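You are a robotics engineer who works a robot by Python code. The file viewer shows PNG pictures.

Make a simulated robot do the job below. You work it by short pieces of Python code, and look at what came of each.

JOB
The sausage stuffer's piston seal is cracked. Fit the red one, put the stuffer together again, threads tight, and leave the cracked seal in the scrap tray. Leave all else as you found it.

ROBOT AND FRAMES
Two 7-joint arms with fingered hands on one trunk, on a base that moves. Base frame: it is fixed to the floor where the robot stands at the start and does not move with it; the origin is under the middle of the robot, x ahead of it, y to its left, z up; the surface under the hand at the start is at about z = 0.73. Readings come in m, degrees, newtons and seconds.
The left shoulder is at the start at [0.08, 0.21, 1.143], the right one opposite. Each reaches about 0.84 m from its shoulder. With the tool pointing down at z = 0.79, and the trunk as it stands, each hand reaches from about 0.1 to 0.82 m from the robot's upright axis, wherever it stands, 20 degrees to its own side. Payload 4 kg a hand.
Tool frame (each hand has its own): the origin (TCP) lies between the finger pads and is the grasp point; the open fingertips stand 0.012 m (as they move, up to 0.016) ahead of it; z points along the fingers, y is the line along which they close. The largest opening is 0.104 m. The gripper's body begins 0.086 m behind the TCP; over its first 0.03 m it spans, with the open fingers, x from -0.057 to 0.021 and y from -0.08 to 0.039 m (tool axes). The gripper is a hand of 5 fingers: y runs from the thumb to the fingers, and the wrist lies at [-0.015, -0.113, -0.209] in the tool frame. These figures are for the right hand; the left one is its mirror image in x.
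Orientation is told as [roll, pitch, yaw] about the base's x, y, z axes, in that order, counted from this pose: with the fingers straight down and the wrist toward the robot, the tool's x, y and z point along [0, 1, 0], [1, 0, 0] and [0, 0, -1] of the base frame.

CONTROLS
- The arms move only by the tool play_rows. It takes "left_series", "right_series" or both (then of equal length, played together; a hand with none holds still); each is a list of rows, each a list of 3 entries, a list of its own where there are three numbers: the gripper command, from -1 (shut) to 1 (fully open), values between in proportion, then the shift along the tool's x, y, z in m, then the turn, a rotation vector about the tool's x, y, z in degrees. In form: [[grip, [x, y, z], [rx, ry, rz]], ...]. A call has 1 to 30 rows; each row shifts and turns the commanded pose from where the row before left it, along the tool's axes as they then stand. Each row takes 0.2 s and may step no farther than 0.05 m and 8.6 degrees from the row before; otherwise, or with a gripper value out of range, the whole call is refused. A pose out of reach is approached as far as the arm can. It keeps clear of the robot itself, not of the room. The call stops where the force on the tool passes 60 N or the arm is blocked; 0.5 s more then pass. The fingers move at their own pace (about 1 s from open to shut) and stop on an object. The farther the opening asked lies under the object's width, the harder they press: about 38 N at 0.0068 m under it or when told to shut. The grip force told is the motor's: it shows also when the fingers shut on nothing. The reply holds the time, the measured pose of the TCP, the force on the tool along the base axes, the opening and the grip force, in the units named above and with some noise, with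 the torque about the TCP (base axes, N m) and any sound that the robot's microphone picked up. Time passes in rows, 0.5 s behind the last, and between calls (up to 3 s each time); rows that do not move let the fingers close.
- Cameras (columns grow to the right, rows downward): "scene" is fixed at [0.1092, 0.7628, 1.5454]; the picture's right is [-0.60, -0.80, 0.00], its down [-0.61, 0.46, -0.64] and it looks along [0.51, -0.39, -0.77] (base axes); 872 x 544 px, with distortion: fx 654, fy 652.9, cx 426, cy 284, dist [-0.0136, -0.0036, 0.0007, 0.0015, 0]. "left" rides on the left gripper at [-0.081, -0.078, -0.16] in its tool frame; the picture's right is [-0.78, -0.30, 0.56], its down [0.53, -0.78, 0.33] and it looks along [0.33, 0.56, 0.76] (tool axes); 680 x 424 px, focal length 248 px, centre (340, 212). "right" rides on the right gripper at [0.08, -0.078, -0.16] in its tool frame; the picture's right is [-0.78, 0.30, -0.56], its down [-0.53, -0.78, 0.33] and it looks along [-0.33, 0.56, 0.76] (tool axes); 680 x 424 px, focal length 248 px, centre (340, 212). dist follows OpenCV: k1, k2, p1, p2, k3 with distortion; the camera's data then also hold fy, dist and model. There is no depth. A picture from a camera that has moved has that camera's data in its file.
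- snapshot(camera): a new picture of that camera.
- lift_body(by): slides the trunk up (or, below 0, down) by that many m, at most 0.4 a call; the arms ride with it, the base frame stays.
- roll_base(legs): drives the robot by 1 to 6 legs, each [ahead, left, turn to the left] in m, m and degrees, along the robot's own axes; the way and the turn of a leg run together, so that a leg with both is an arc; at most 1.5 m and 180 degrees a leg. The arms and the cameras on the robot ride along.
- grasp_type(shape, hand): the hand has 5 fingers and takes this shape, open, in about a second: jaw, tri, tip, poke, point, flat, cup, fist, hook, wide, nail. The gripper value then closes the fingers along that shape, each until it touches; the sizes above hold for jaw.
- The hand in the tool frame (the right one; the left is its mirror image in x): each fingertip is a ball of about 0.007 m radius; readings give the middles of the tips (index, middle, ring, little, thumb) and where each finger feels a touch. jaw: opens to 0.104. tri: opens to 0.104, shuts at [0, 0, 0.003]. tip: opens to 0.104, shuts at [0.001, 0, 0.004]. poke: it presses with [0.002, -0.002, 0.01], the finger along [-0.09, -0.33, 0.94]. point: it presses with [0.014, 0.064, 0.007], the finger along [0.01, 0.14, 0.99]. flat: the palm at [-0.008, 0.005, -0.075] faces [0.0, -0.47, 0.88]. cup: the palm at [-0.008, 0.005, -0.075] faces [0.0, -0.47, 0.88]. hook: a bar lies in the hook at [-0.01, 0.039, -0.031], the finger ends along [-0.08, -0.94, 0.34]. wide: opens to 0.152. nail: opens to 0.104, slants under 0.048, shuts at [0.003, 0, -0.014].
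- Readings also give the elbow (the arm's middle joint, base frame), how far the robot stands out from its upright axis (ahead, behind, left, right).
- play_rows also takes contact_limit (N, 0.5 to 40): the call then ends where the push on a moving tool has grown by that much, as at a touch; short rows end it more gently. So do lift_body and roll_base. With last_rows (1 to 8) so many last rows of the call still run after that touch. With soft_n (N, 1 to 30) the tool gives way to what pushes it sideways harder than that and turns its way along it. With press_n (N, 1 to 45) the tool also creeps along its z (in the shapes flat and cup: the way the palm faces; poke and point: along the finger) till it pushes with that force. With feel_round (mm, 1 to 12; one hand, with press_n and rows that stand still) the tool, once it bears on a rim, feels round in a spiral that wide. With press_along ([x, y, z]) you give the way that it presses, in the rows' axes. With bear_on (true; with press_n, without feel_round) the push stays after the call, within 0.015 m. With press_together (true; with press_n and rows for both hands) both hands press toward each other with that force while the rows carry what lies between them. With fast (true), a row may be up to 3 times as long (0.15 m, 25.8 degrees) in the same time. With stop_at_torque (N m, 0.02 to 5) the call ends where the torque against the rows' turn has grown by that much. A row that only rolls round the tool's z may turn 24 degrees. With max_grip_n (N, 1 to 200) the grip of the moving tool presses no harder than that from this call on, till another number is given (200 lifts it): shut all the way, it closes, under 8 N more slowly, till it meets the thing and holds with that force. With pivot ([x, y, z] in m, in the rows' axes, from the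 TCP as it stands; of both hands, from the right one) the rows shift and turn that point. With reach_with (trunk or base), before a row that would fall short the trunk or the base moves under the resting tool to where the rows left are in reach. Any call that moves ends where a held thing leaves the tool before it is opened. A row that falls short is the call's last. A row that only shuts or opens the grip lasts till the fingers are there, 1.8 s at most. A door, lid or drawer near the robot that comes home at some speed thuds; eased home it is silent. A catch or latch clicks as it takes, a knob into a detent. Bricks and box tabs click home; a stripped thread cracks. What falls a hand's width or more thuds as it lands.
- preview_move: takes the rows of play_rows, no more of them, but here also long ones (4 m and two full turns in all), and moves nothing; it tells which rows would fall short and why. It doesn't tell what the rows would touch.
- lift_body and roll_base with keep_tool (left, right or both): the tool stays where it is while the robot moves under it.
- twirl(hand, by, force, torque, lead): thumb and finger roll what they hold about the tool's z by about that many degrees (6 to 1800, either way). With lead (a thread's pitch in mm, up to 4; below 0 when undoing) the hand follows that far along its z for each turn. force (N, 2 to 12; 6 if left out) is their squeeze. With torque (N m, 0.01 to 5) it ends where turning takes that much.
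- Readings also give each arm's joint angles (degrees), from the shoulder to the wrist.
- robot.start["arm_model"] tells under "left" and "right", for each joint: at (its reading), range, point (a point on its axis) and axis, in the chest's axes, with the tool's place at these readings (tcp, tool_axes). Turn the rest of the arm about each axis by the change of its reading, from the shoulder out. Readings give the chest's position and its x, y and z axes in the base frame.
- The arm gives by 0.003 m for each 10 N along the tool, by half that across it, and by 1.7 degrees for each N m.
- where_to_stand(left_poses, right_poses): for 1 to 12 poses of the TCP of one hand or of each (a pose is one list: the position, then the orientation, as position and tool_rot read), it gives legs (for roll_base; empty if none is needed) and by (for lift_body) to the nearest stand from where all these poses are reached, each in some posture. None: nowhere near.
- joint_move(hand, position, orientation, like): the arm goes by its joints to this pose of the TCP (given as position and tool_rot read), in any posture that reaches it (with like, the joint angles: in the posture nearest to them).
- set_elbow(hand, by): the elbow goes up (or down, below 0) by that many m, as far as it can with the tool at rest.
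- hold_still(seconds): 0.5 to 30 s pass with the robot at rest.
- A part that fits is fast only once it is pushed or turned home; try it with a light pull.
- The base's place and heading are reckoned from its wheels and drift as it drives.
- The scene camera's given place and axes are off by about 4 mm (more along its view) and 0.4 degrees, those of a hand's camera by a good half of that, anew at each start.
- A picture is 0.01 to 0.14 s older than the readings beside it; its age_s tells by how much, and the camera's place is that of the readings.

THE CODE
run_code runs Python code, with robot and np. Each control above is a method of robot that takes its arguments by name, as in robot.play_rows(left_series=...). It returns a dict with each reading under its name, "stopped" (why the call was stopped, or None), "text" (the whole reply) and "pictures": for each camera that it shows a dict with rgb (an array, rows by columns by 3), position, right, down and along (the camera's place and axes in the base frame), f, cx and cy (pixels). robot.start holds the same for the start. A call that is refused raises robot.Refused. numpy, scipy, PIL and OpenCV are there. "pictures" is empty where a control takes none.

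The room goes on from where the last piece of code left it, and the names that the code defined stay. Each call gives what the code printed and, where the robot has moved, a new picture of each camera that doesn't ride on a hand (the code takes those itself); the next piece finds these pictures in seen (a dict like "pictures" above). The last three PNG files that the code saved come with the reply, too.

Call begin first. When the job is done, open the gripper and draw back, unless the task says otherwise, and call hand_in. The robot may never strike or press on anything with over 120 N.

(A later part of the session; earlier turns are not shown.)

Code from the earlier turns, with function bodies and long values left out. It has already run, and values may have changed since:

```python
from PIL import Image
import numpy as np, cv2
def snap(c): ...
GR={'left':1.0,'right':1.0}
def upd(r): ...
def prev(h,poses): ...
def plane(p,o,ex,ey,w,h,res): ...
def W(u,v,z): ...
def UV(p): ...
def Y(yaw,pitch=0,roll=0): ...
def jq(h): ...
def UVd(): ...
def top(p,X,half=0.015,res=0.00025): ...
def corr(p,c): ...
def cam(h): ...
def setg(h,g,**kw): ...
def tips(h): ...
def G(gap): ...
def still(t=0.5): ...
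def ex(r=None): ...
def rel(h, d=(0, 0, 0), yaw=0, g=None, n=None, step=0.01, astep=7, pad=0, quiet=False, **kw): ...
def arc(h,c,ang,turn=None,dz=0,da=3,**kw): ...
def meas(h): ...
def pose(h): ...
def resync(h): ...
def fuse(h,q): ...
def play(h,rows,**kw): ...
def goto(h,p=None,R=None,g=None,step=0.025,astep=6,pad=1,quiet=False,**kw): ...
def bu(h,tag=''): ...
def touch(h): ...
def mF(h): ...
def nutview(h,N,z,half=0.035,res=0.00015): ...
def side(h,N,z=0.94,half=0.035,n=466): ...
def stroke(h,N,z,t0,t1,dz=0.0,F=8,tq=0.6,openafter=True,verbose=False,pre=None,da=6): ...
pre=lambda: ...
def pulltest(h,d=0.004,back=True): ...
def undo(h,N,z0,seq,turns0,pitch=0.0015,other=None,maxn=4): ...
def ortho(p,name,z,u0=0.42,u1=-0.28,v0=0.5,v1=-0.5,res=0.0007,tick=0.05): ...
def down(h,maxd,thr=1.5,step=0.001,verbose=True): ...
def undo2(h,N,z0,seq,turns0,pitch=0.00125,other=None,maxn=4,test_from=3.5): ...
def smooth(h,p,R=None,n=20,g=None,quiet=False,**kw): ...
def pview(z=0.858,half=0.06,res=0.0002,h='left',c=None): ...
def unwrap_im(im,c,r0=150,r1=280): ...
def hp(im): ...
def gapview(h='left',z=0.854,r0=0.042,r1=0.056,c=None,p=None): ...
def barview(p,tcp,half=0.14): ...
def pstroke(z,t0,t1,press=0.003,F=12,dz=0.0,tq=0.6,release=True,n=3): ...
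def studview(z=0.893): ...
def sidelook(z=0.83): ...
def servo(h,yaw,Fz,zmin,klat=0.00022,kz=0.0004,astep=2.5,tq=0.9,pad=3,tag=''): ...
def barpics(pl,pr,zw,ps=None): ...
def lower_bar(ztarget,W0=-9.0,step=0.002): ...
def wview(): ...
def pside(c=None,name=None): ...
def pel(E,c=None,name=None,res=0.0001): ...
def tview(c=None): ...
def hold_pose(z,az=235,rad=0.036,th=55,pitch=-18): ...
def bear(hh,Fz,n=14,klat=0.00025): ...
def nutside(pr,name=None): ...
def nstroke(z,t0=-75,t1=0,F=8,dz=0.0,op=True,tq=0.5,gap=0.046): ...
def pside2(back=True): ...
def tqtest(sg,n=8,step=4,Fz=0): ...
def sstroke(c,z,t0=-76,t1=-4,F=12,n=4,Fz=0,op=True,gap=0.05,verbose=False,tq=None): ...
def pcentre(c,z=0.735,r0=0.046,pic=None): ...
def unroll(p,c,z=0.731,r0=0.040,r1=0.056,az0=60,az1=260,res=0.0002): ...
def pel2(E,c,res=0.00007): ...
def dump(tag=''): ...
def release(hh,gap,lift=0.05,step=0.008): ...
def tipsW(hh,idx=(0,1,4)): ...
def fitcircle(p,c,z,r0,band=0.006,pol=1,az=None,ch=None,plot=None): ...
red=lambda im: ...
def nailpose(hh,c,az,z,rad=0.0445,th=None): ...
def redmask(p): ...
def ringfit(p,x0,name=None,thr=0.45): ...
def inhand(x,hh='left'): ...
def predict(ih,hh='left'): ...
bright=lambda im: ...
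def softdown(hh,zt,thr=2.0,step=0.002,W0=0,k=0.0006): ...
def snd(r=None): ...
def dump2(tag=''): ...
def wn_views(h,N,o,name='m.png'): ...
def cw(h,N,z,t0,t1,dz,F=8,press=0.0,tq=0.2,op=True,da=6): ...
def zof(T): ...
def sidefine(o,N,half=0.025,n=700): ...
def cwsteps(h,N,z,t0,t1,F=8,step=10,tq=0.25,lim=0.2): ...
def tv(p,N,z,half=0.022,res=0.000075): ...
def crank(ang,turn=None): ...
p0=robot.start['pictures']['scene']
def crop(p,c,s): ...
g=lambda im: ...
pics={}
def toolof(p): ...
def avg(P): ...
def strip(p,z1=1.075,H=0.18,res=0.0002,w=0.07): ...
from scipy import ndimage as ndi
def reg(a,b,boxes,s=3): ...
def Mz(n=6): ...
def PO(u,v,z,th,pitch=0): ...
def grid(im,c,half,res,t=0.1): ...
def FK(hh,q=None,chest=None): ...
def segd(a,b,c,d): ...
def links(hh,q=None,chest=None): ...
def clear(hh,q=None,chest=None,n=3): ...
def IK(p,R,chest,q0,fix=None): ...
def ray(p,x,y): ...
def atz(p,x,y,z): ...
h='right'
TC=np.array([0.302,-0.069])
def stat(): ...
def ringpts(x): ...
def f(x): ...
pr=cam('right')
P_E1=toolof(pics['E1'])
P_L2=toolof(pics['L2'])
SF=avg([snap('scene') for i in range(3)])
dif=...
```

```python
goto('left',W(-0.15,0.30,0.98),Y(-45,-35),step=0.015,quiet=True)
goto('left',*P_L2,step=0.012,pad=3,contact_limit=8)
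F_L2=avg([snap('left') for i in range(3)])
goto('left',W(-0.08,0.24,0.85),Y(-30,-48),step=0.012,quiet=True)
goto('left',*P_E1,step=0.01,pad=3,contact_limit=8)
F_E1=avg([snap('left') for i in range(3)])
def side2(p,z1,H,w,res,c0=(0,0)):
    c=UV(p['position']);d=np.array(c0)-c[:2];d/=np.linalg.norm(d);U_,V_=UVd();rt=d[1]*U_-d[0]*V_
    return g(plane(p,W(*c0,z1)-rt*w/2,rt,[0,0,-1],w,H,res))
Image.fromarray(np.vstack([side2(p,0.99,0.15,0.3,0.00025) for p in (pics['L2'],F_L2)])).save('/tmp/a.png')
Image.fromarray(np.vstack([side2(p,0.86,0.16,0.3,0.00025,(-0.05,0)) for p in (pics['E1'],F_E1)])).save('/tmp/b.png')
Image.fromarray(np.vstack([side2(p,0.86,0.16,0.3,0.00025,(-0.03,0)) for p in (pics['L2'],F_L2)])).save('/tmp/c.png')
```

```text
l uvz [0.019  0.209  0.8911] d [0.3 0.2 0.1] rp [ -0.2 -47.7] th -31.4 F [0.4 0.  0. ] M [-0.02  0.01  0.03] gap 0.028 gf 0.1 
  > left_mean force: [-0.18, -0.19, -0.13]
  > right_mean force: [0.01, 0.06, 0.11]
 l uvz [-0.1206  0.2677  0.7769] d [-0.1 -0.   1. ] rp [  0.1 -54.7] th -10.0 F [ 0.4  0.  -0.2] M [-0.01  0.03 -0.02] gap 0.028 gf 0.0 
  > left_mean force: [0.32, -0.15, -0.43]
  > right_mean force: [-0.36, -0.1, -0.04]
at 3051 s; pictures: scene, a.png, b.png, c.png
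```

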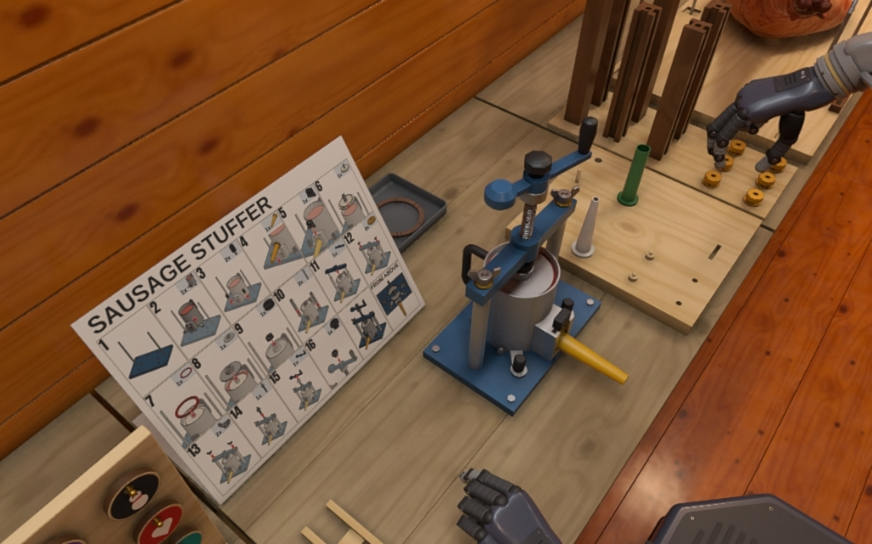

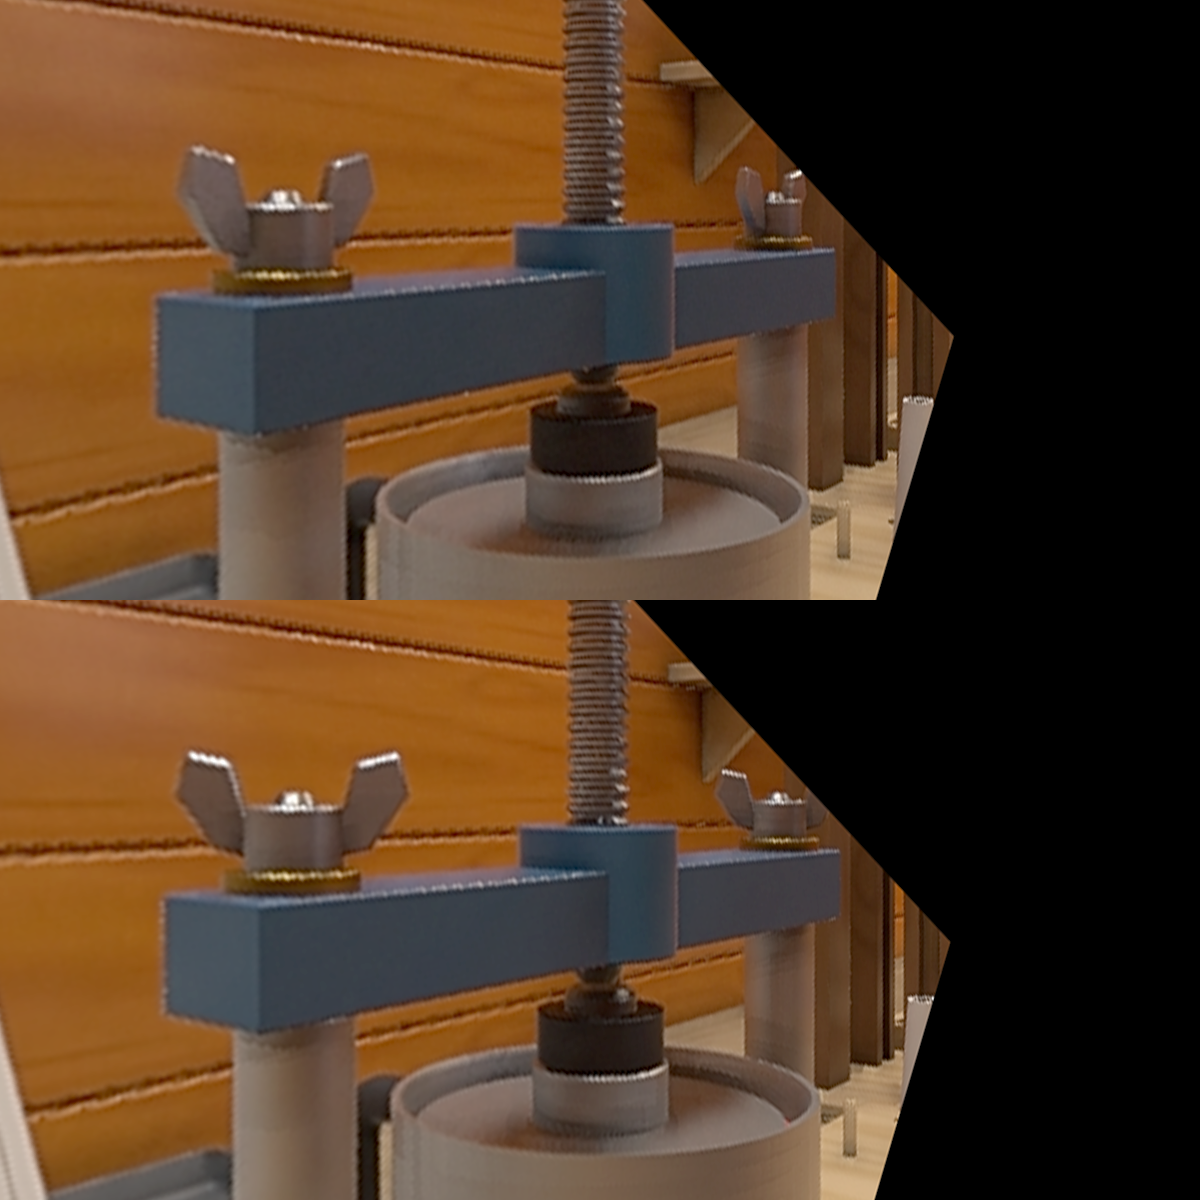

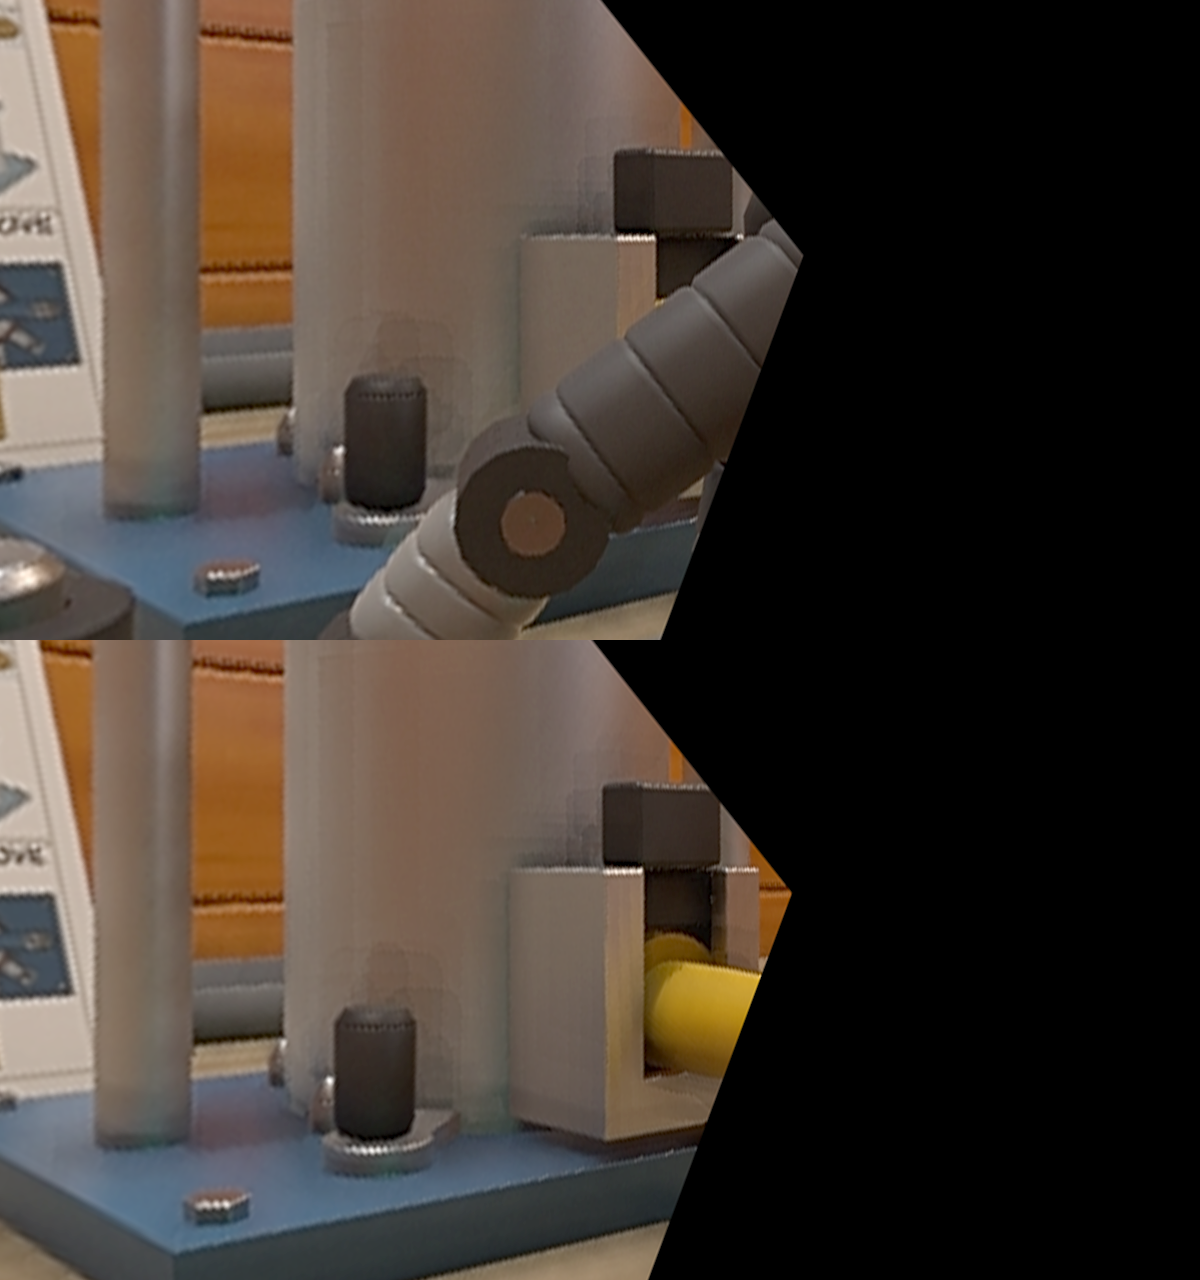

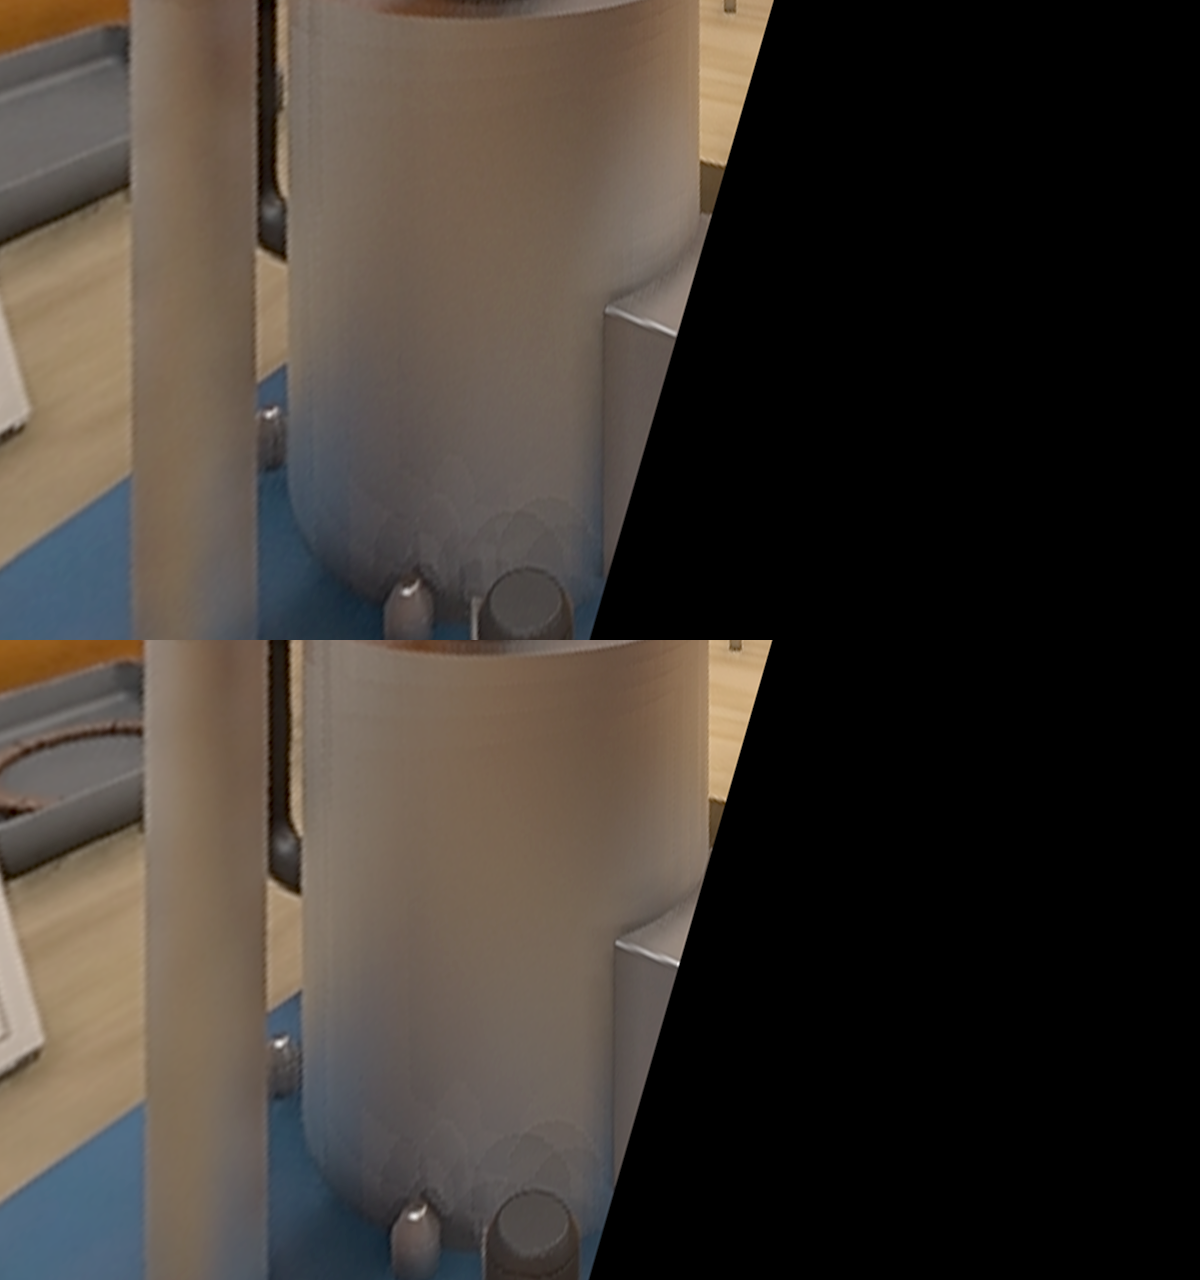

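```python
goto('left',W(-0.15,0.29,0.90),Y(-20,-48),step=0.012,quiet=True)
goto('left',W(-0.16,0.30,1.02),Y(-25,-35),step=0.014,quiet=True)
r=upd(robot.lift_body(by=0.06));resync('left');resync('right')
for hh in ('left','right'):
    upd(robot.grasp_type(shape='jaw',hand=hh));GR[hh]=1;resync(hh);setg(hh,1)
r=upd(robot.roll_base(legs=[[-0.12,0.0,0]]));resync('left');resync('right');print(r['stopped'],snd())
still(2);bu('left');bu('right')
SF=avg([snap('scene') for i in range(3)])
Image.fromarray(np.hstack([g(crop(p,(450,230,640,420),4)) for p in (p0,SF)])).save('/tmp/a.png')
```

```text
None 
 l uvz [-0.2783  0.2981  1.0789] d [-0.1  0.   0. ] rp [  0.1 -35.1] th -25.0 F [-0.5 -0.8  0.5] M [-0.02  0.   -0.01] gap 0.0981 gf 0.0 
 r uvz [-0.2893 -0.2729  1.0278] d [-0.   0.2  0.2] rp [ 0. -3.] th 25.0 F [ 0.2  0.3 -0.9] M [-0.04  0.02  0.  ] gap 0.1014 gf 0.0
at 3064 s; pictures: scene, a.png
```

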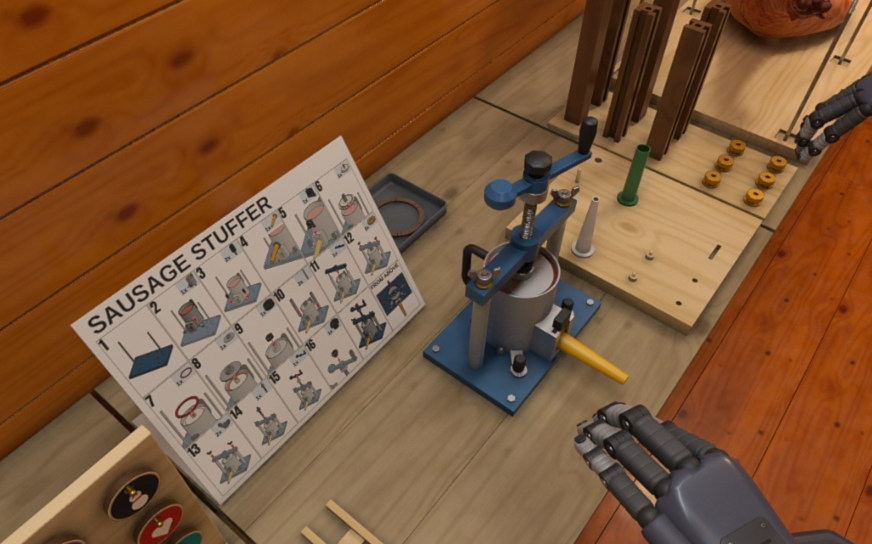

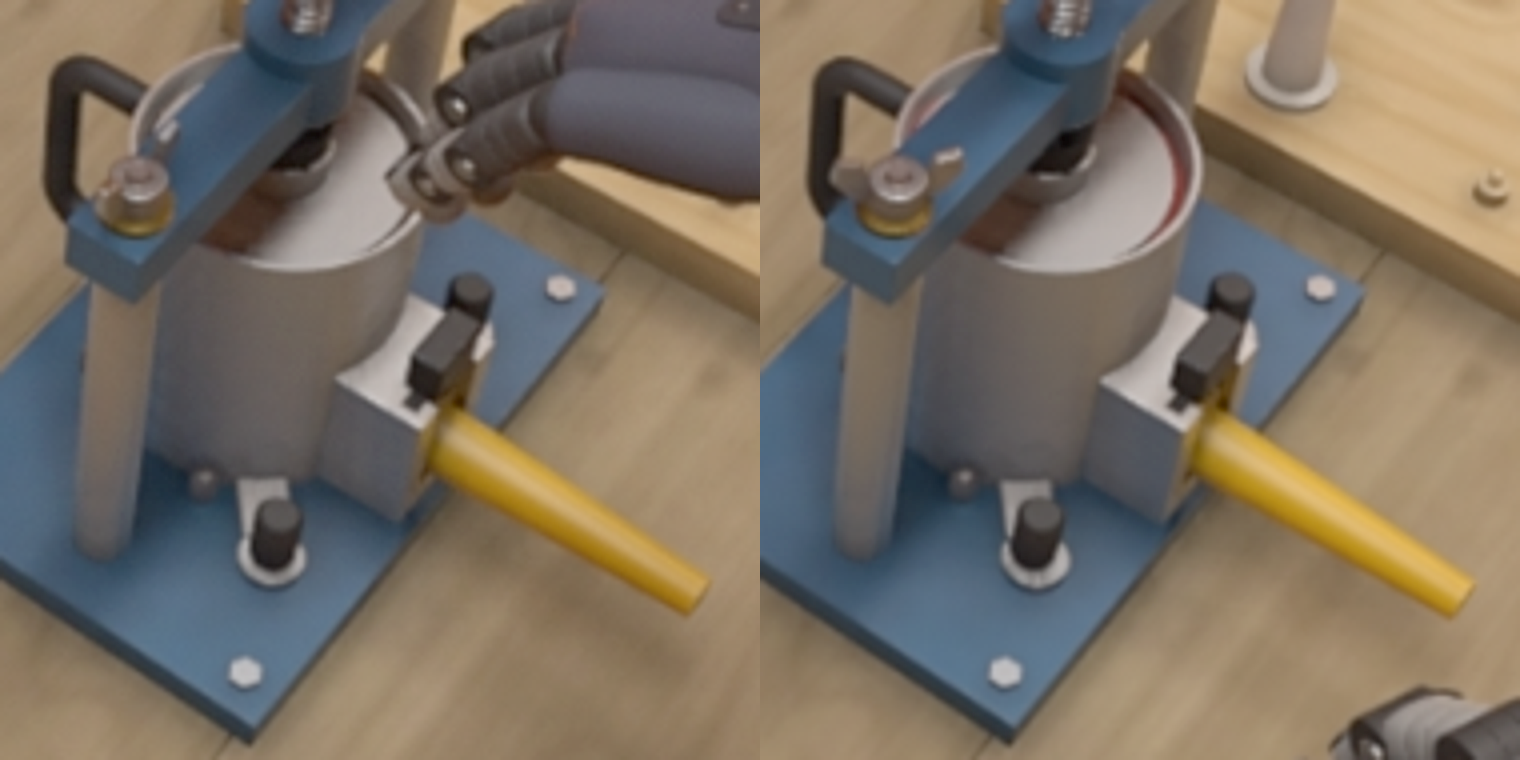

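Request:
hand_in()

```text
Handed in.
```

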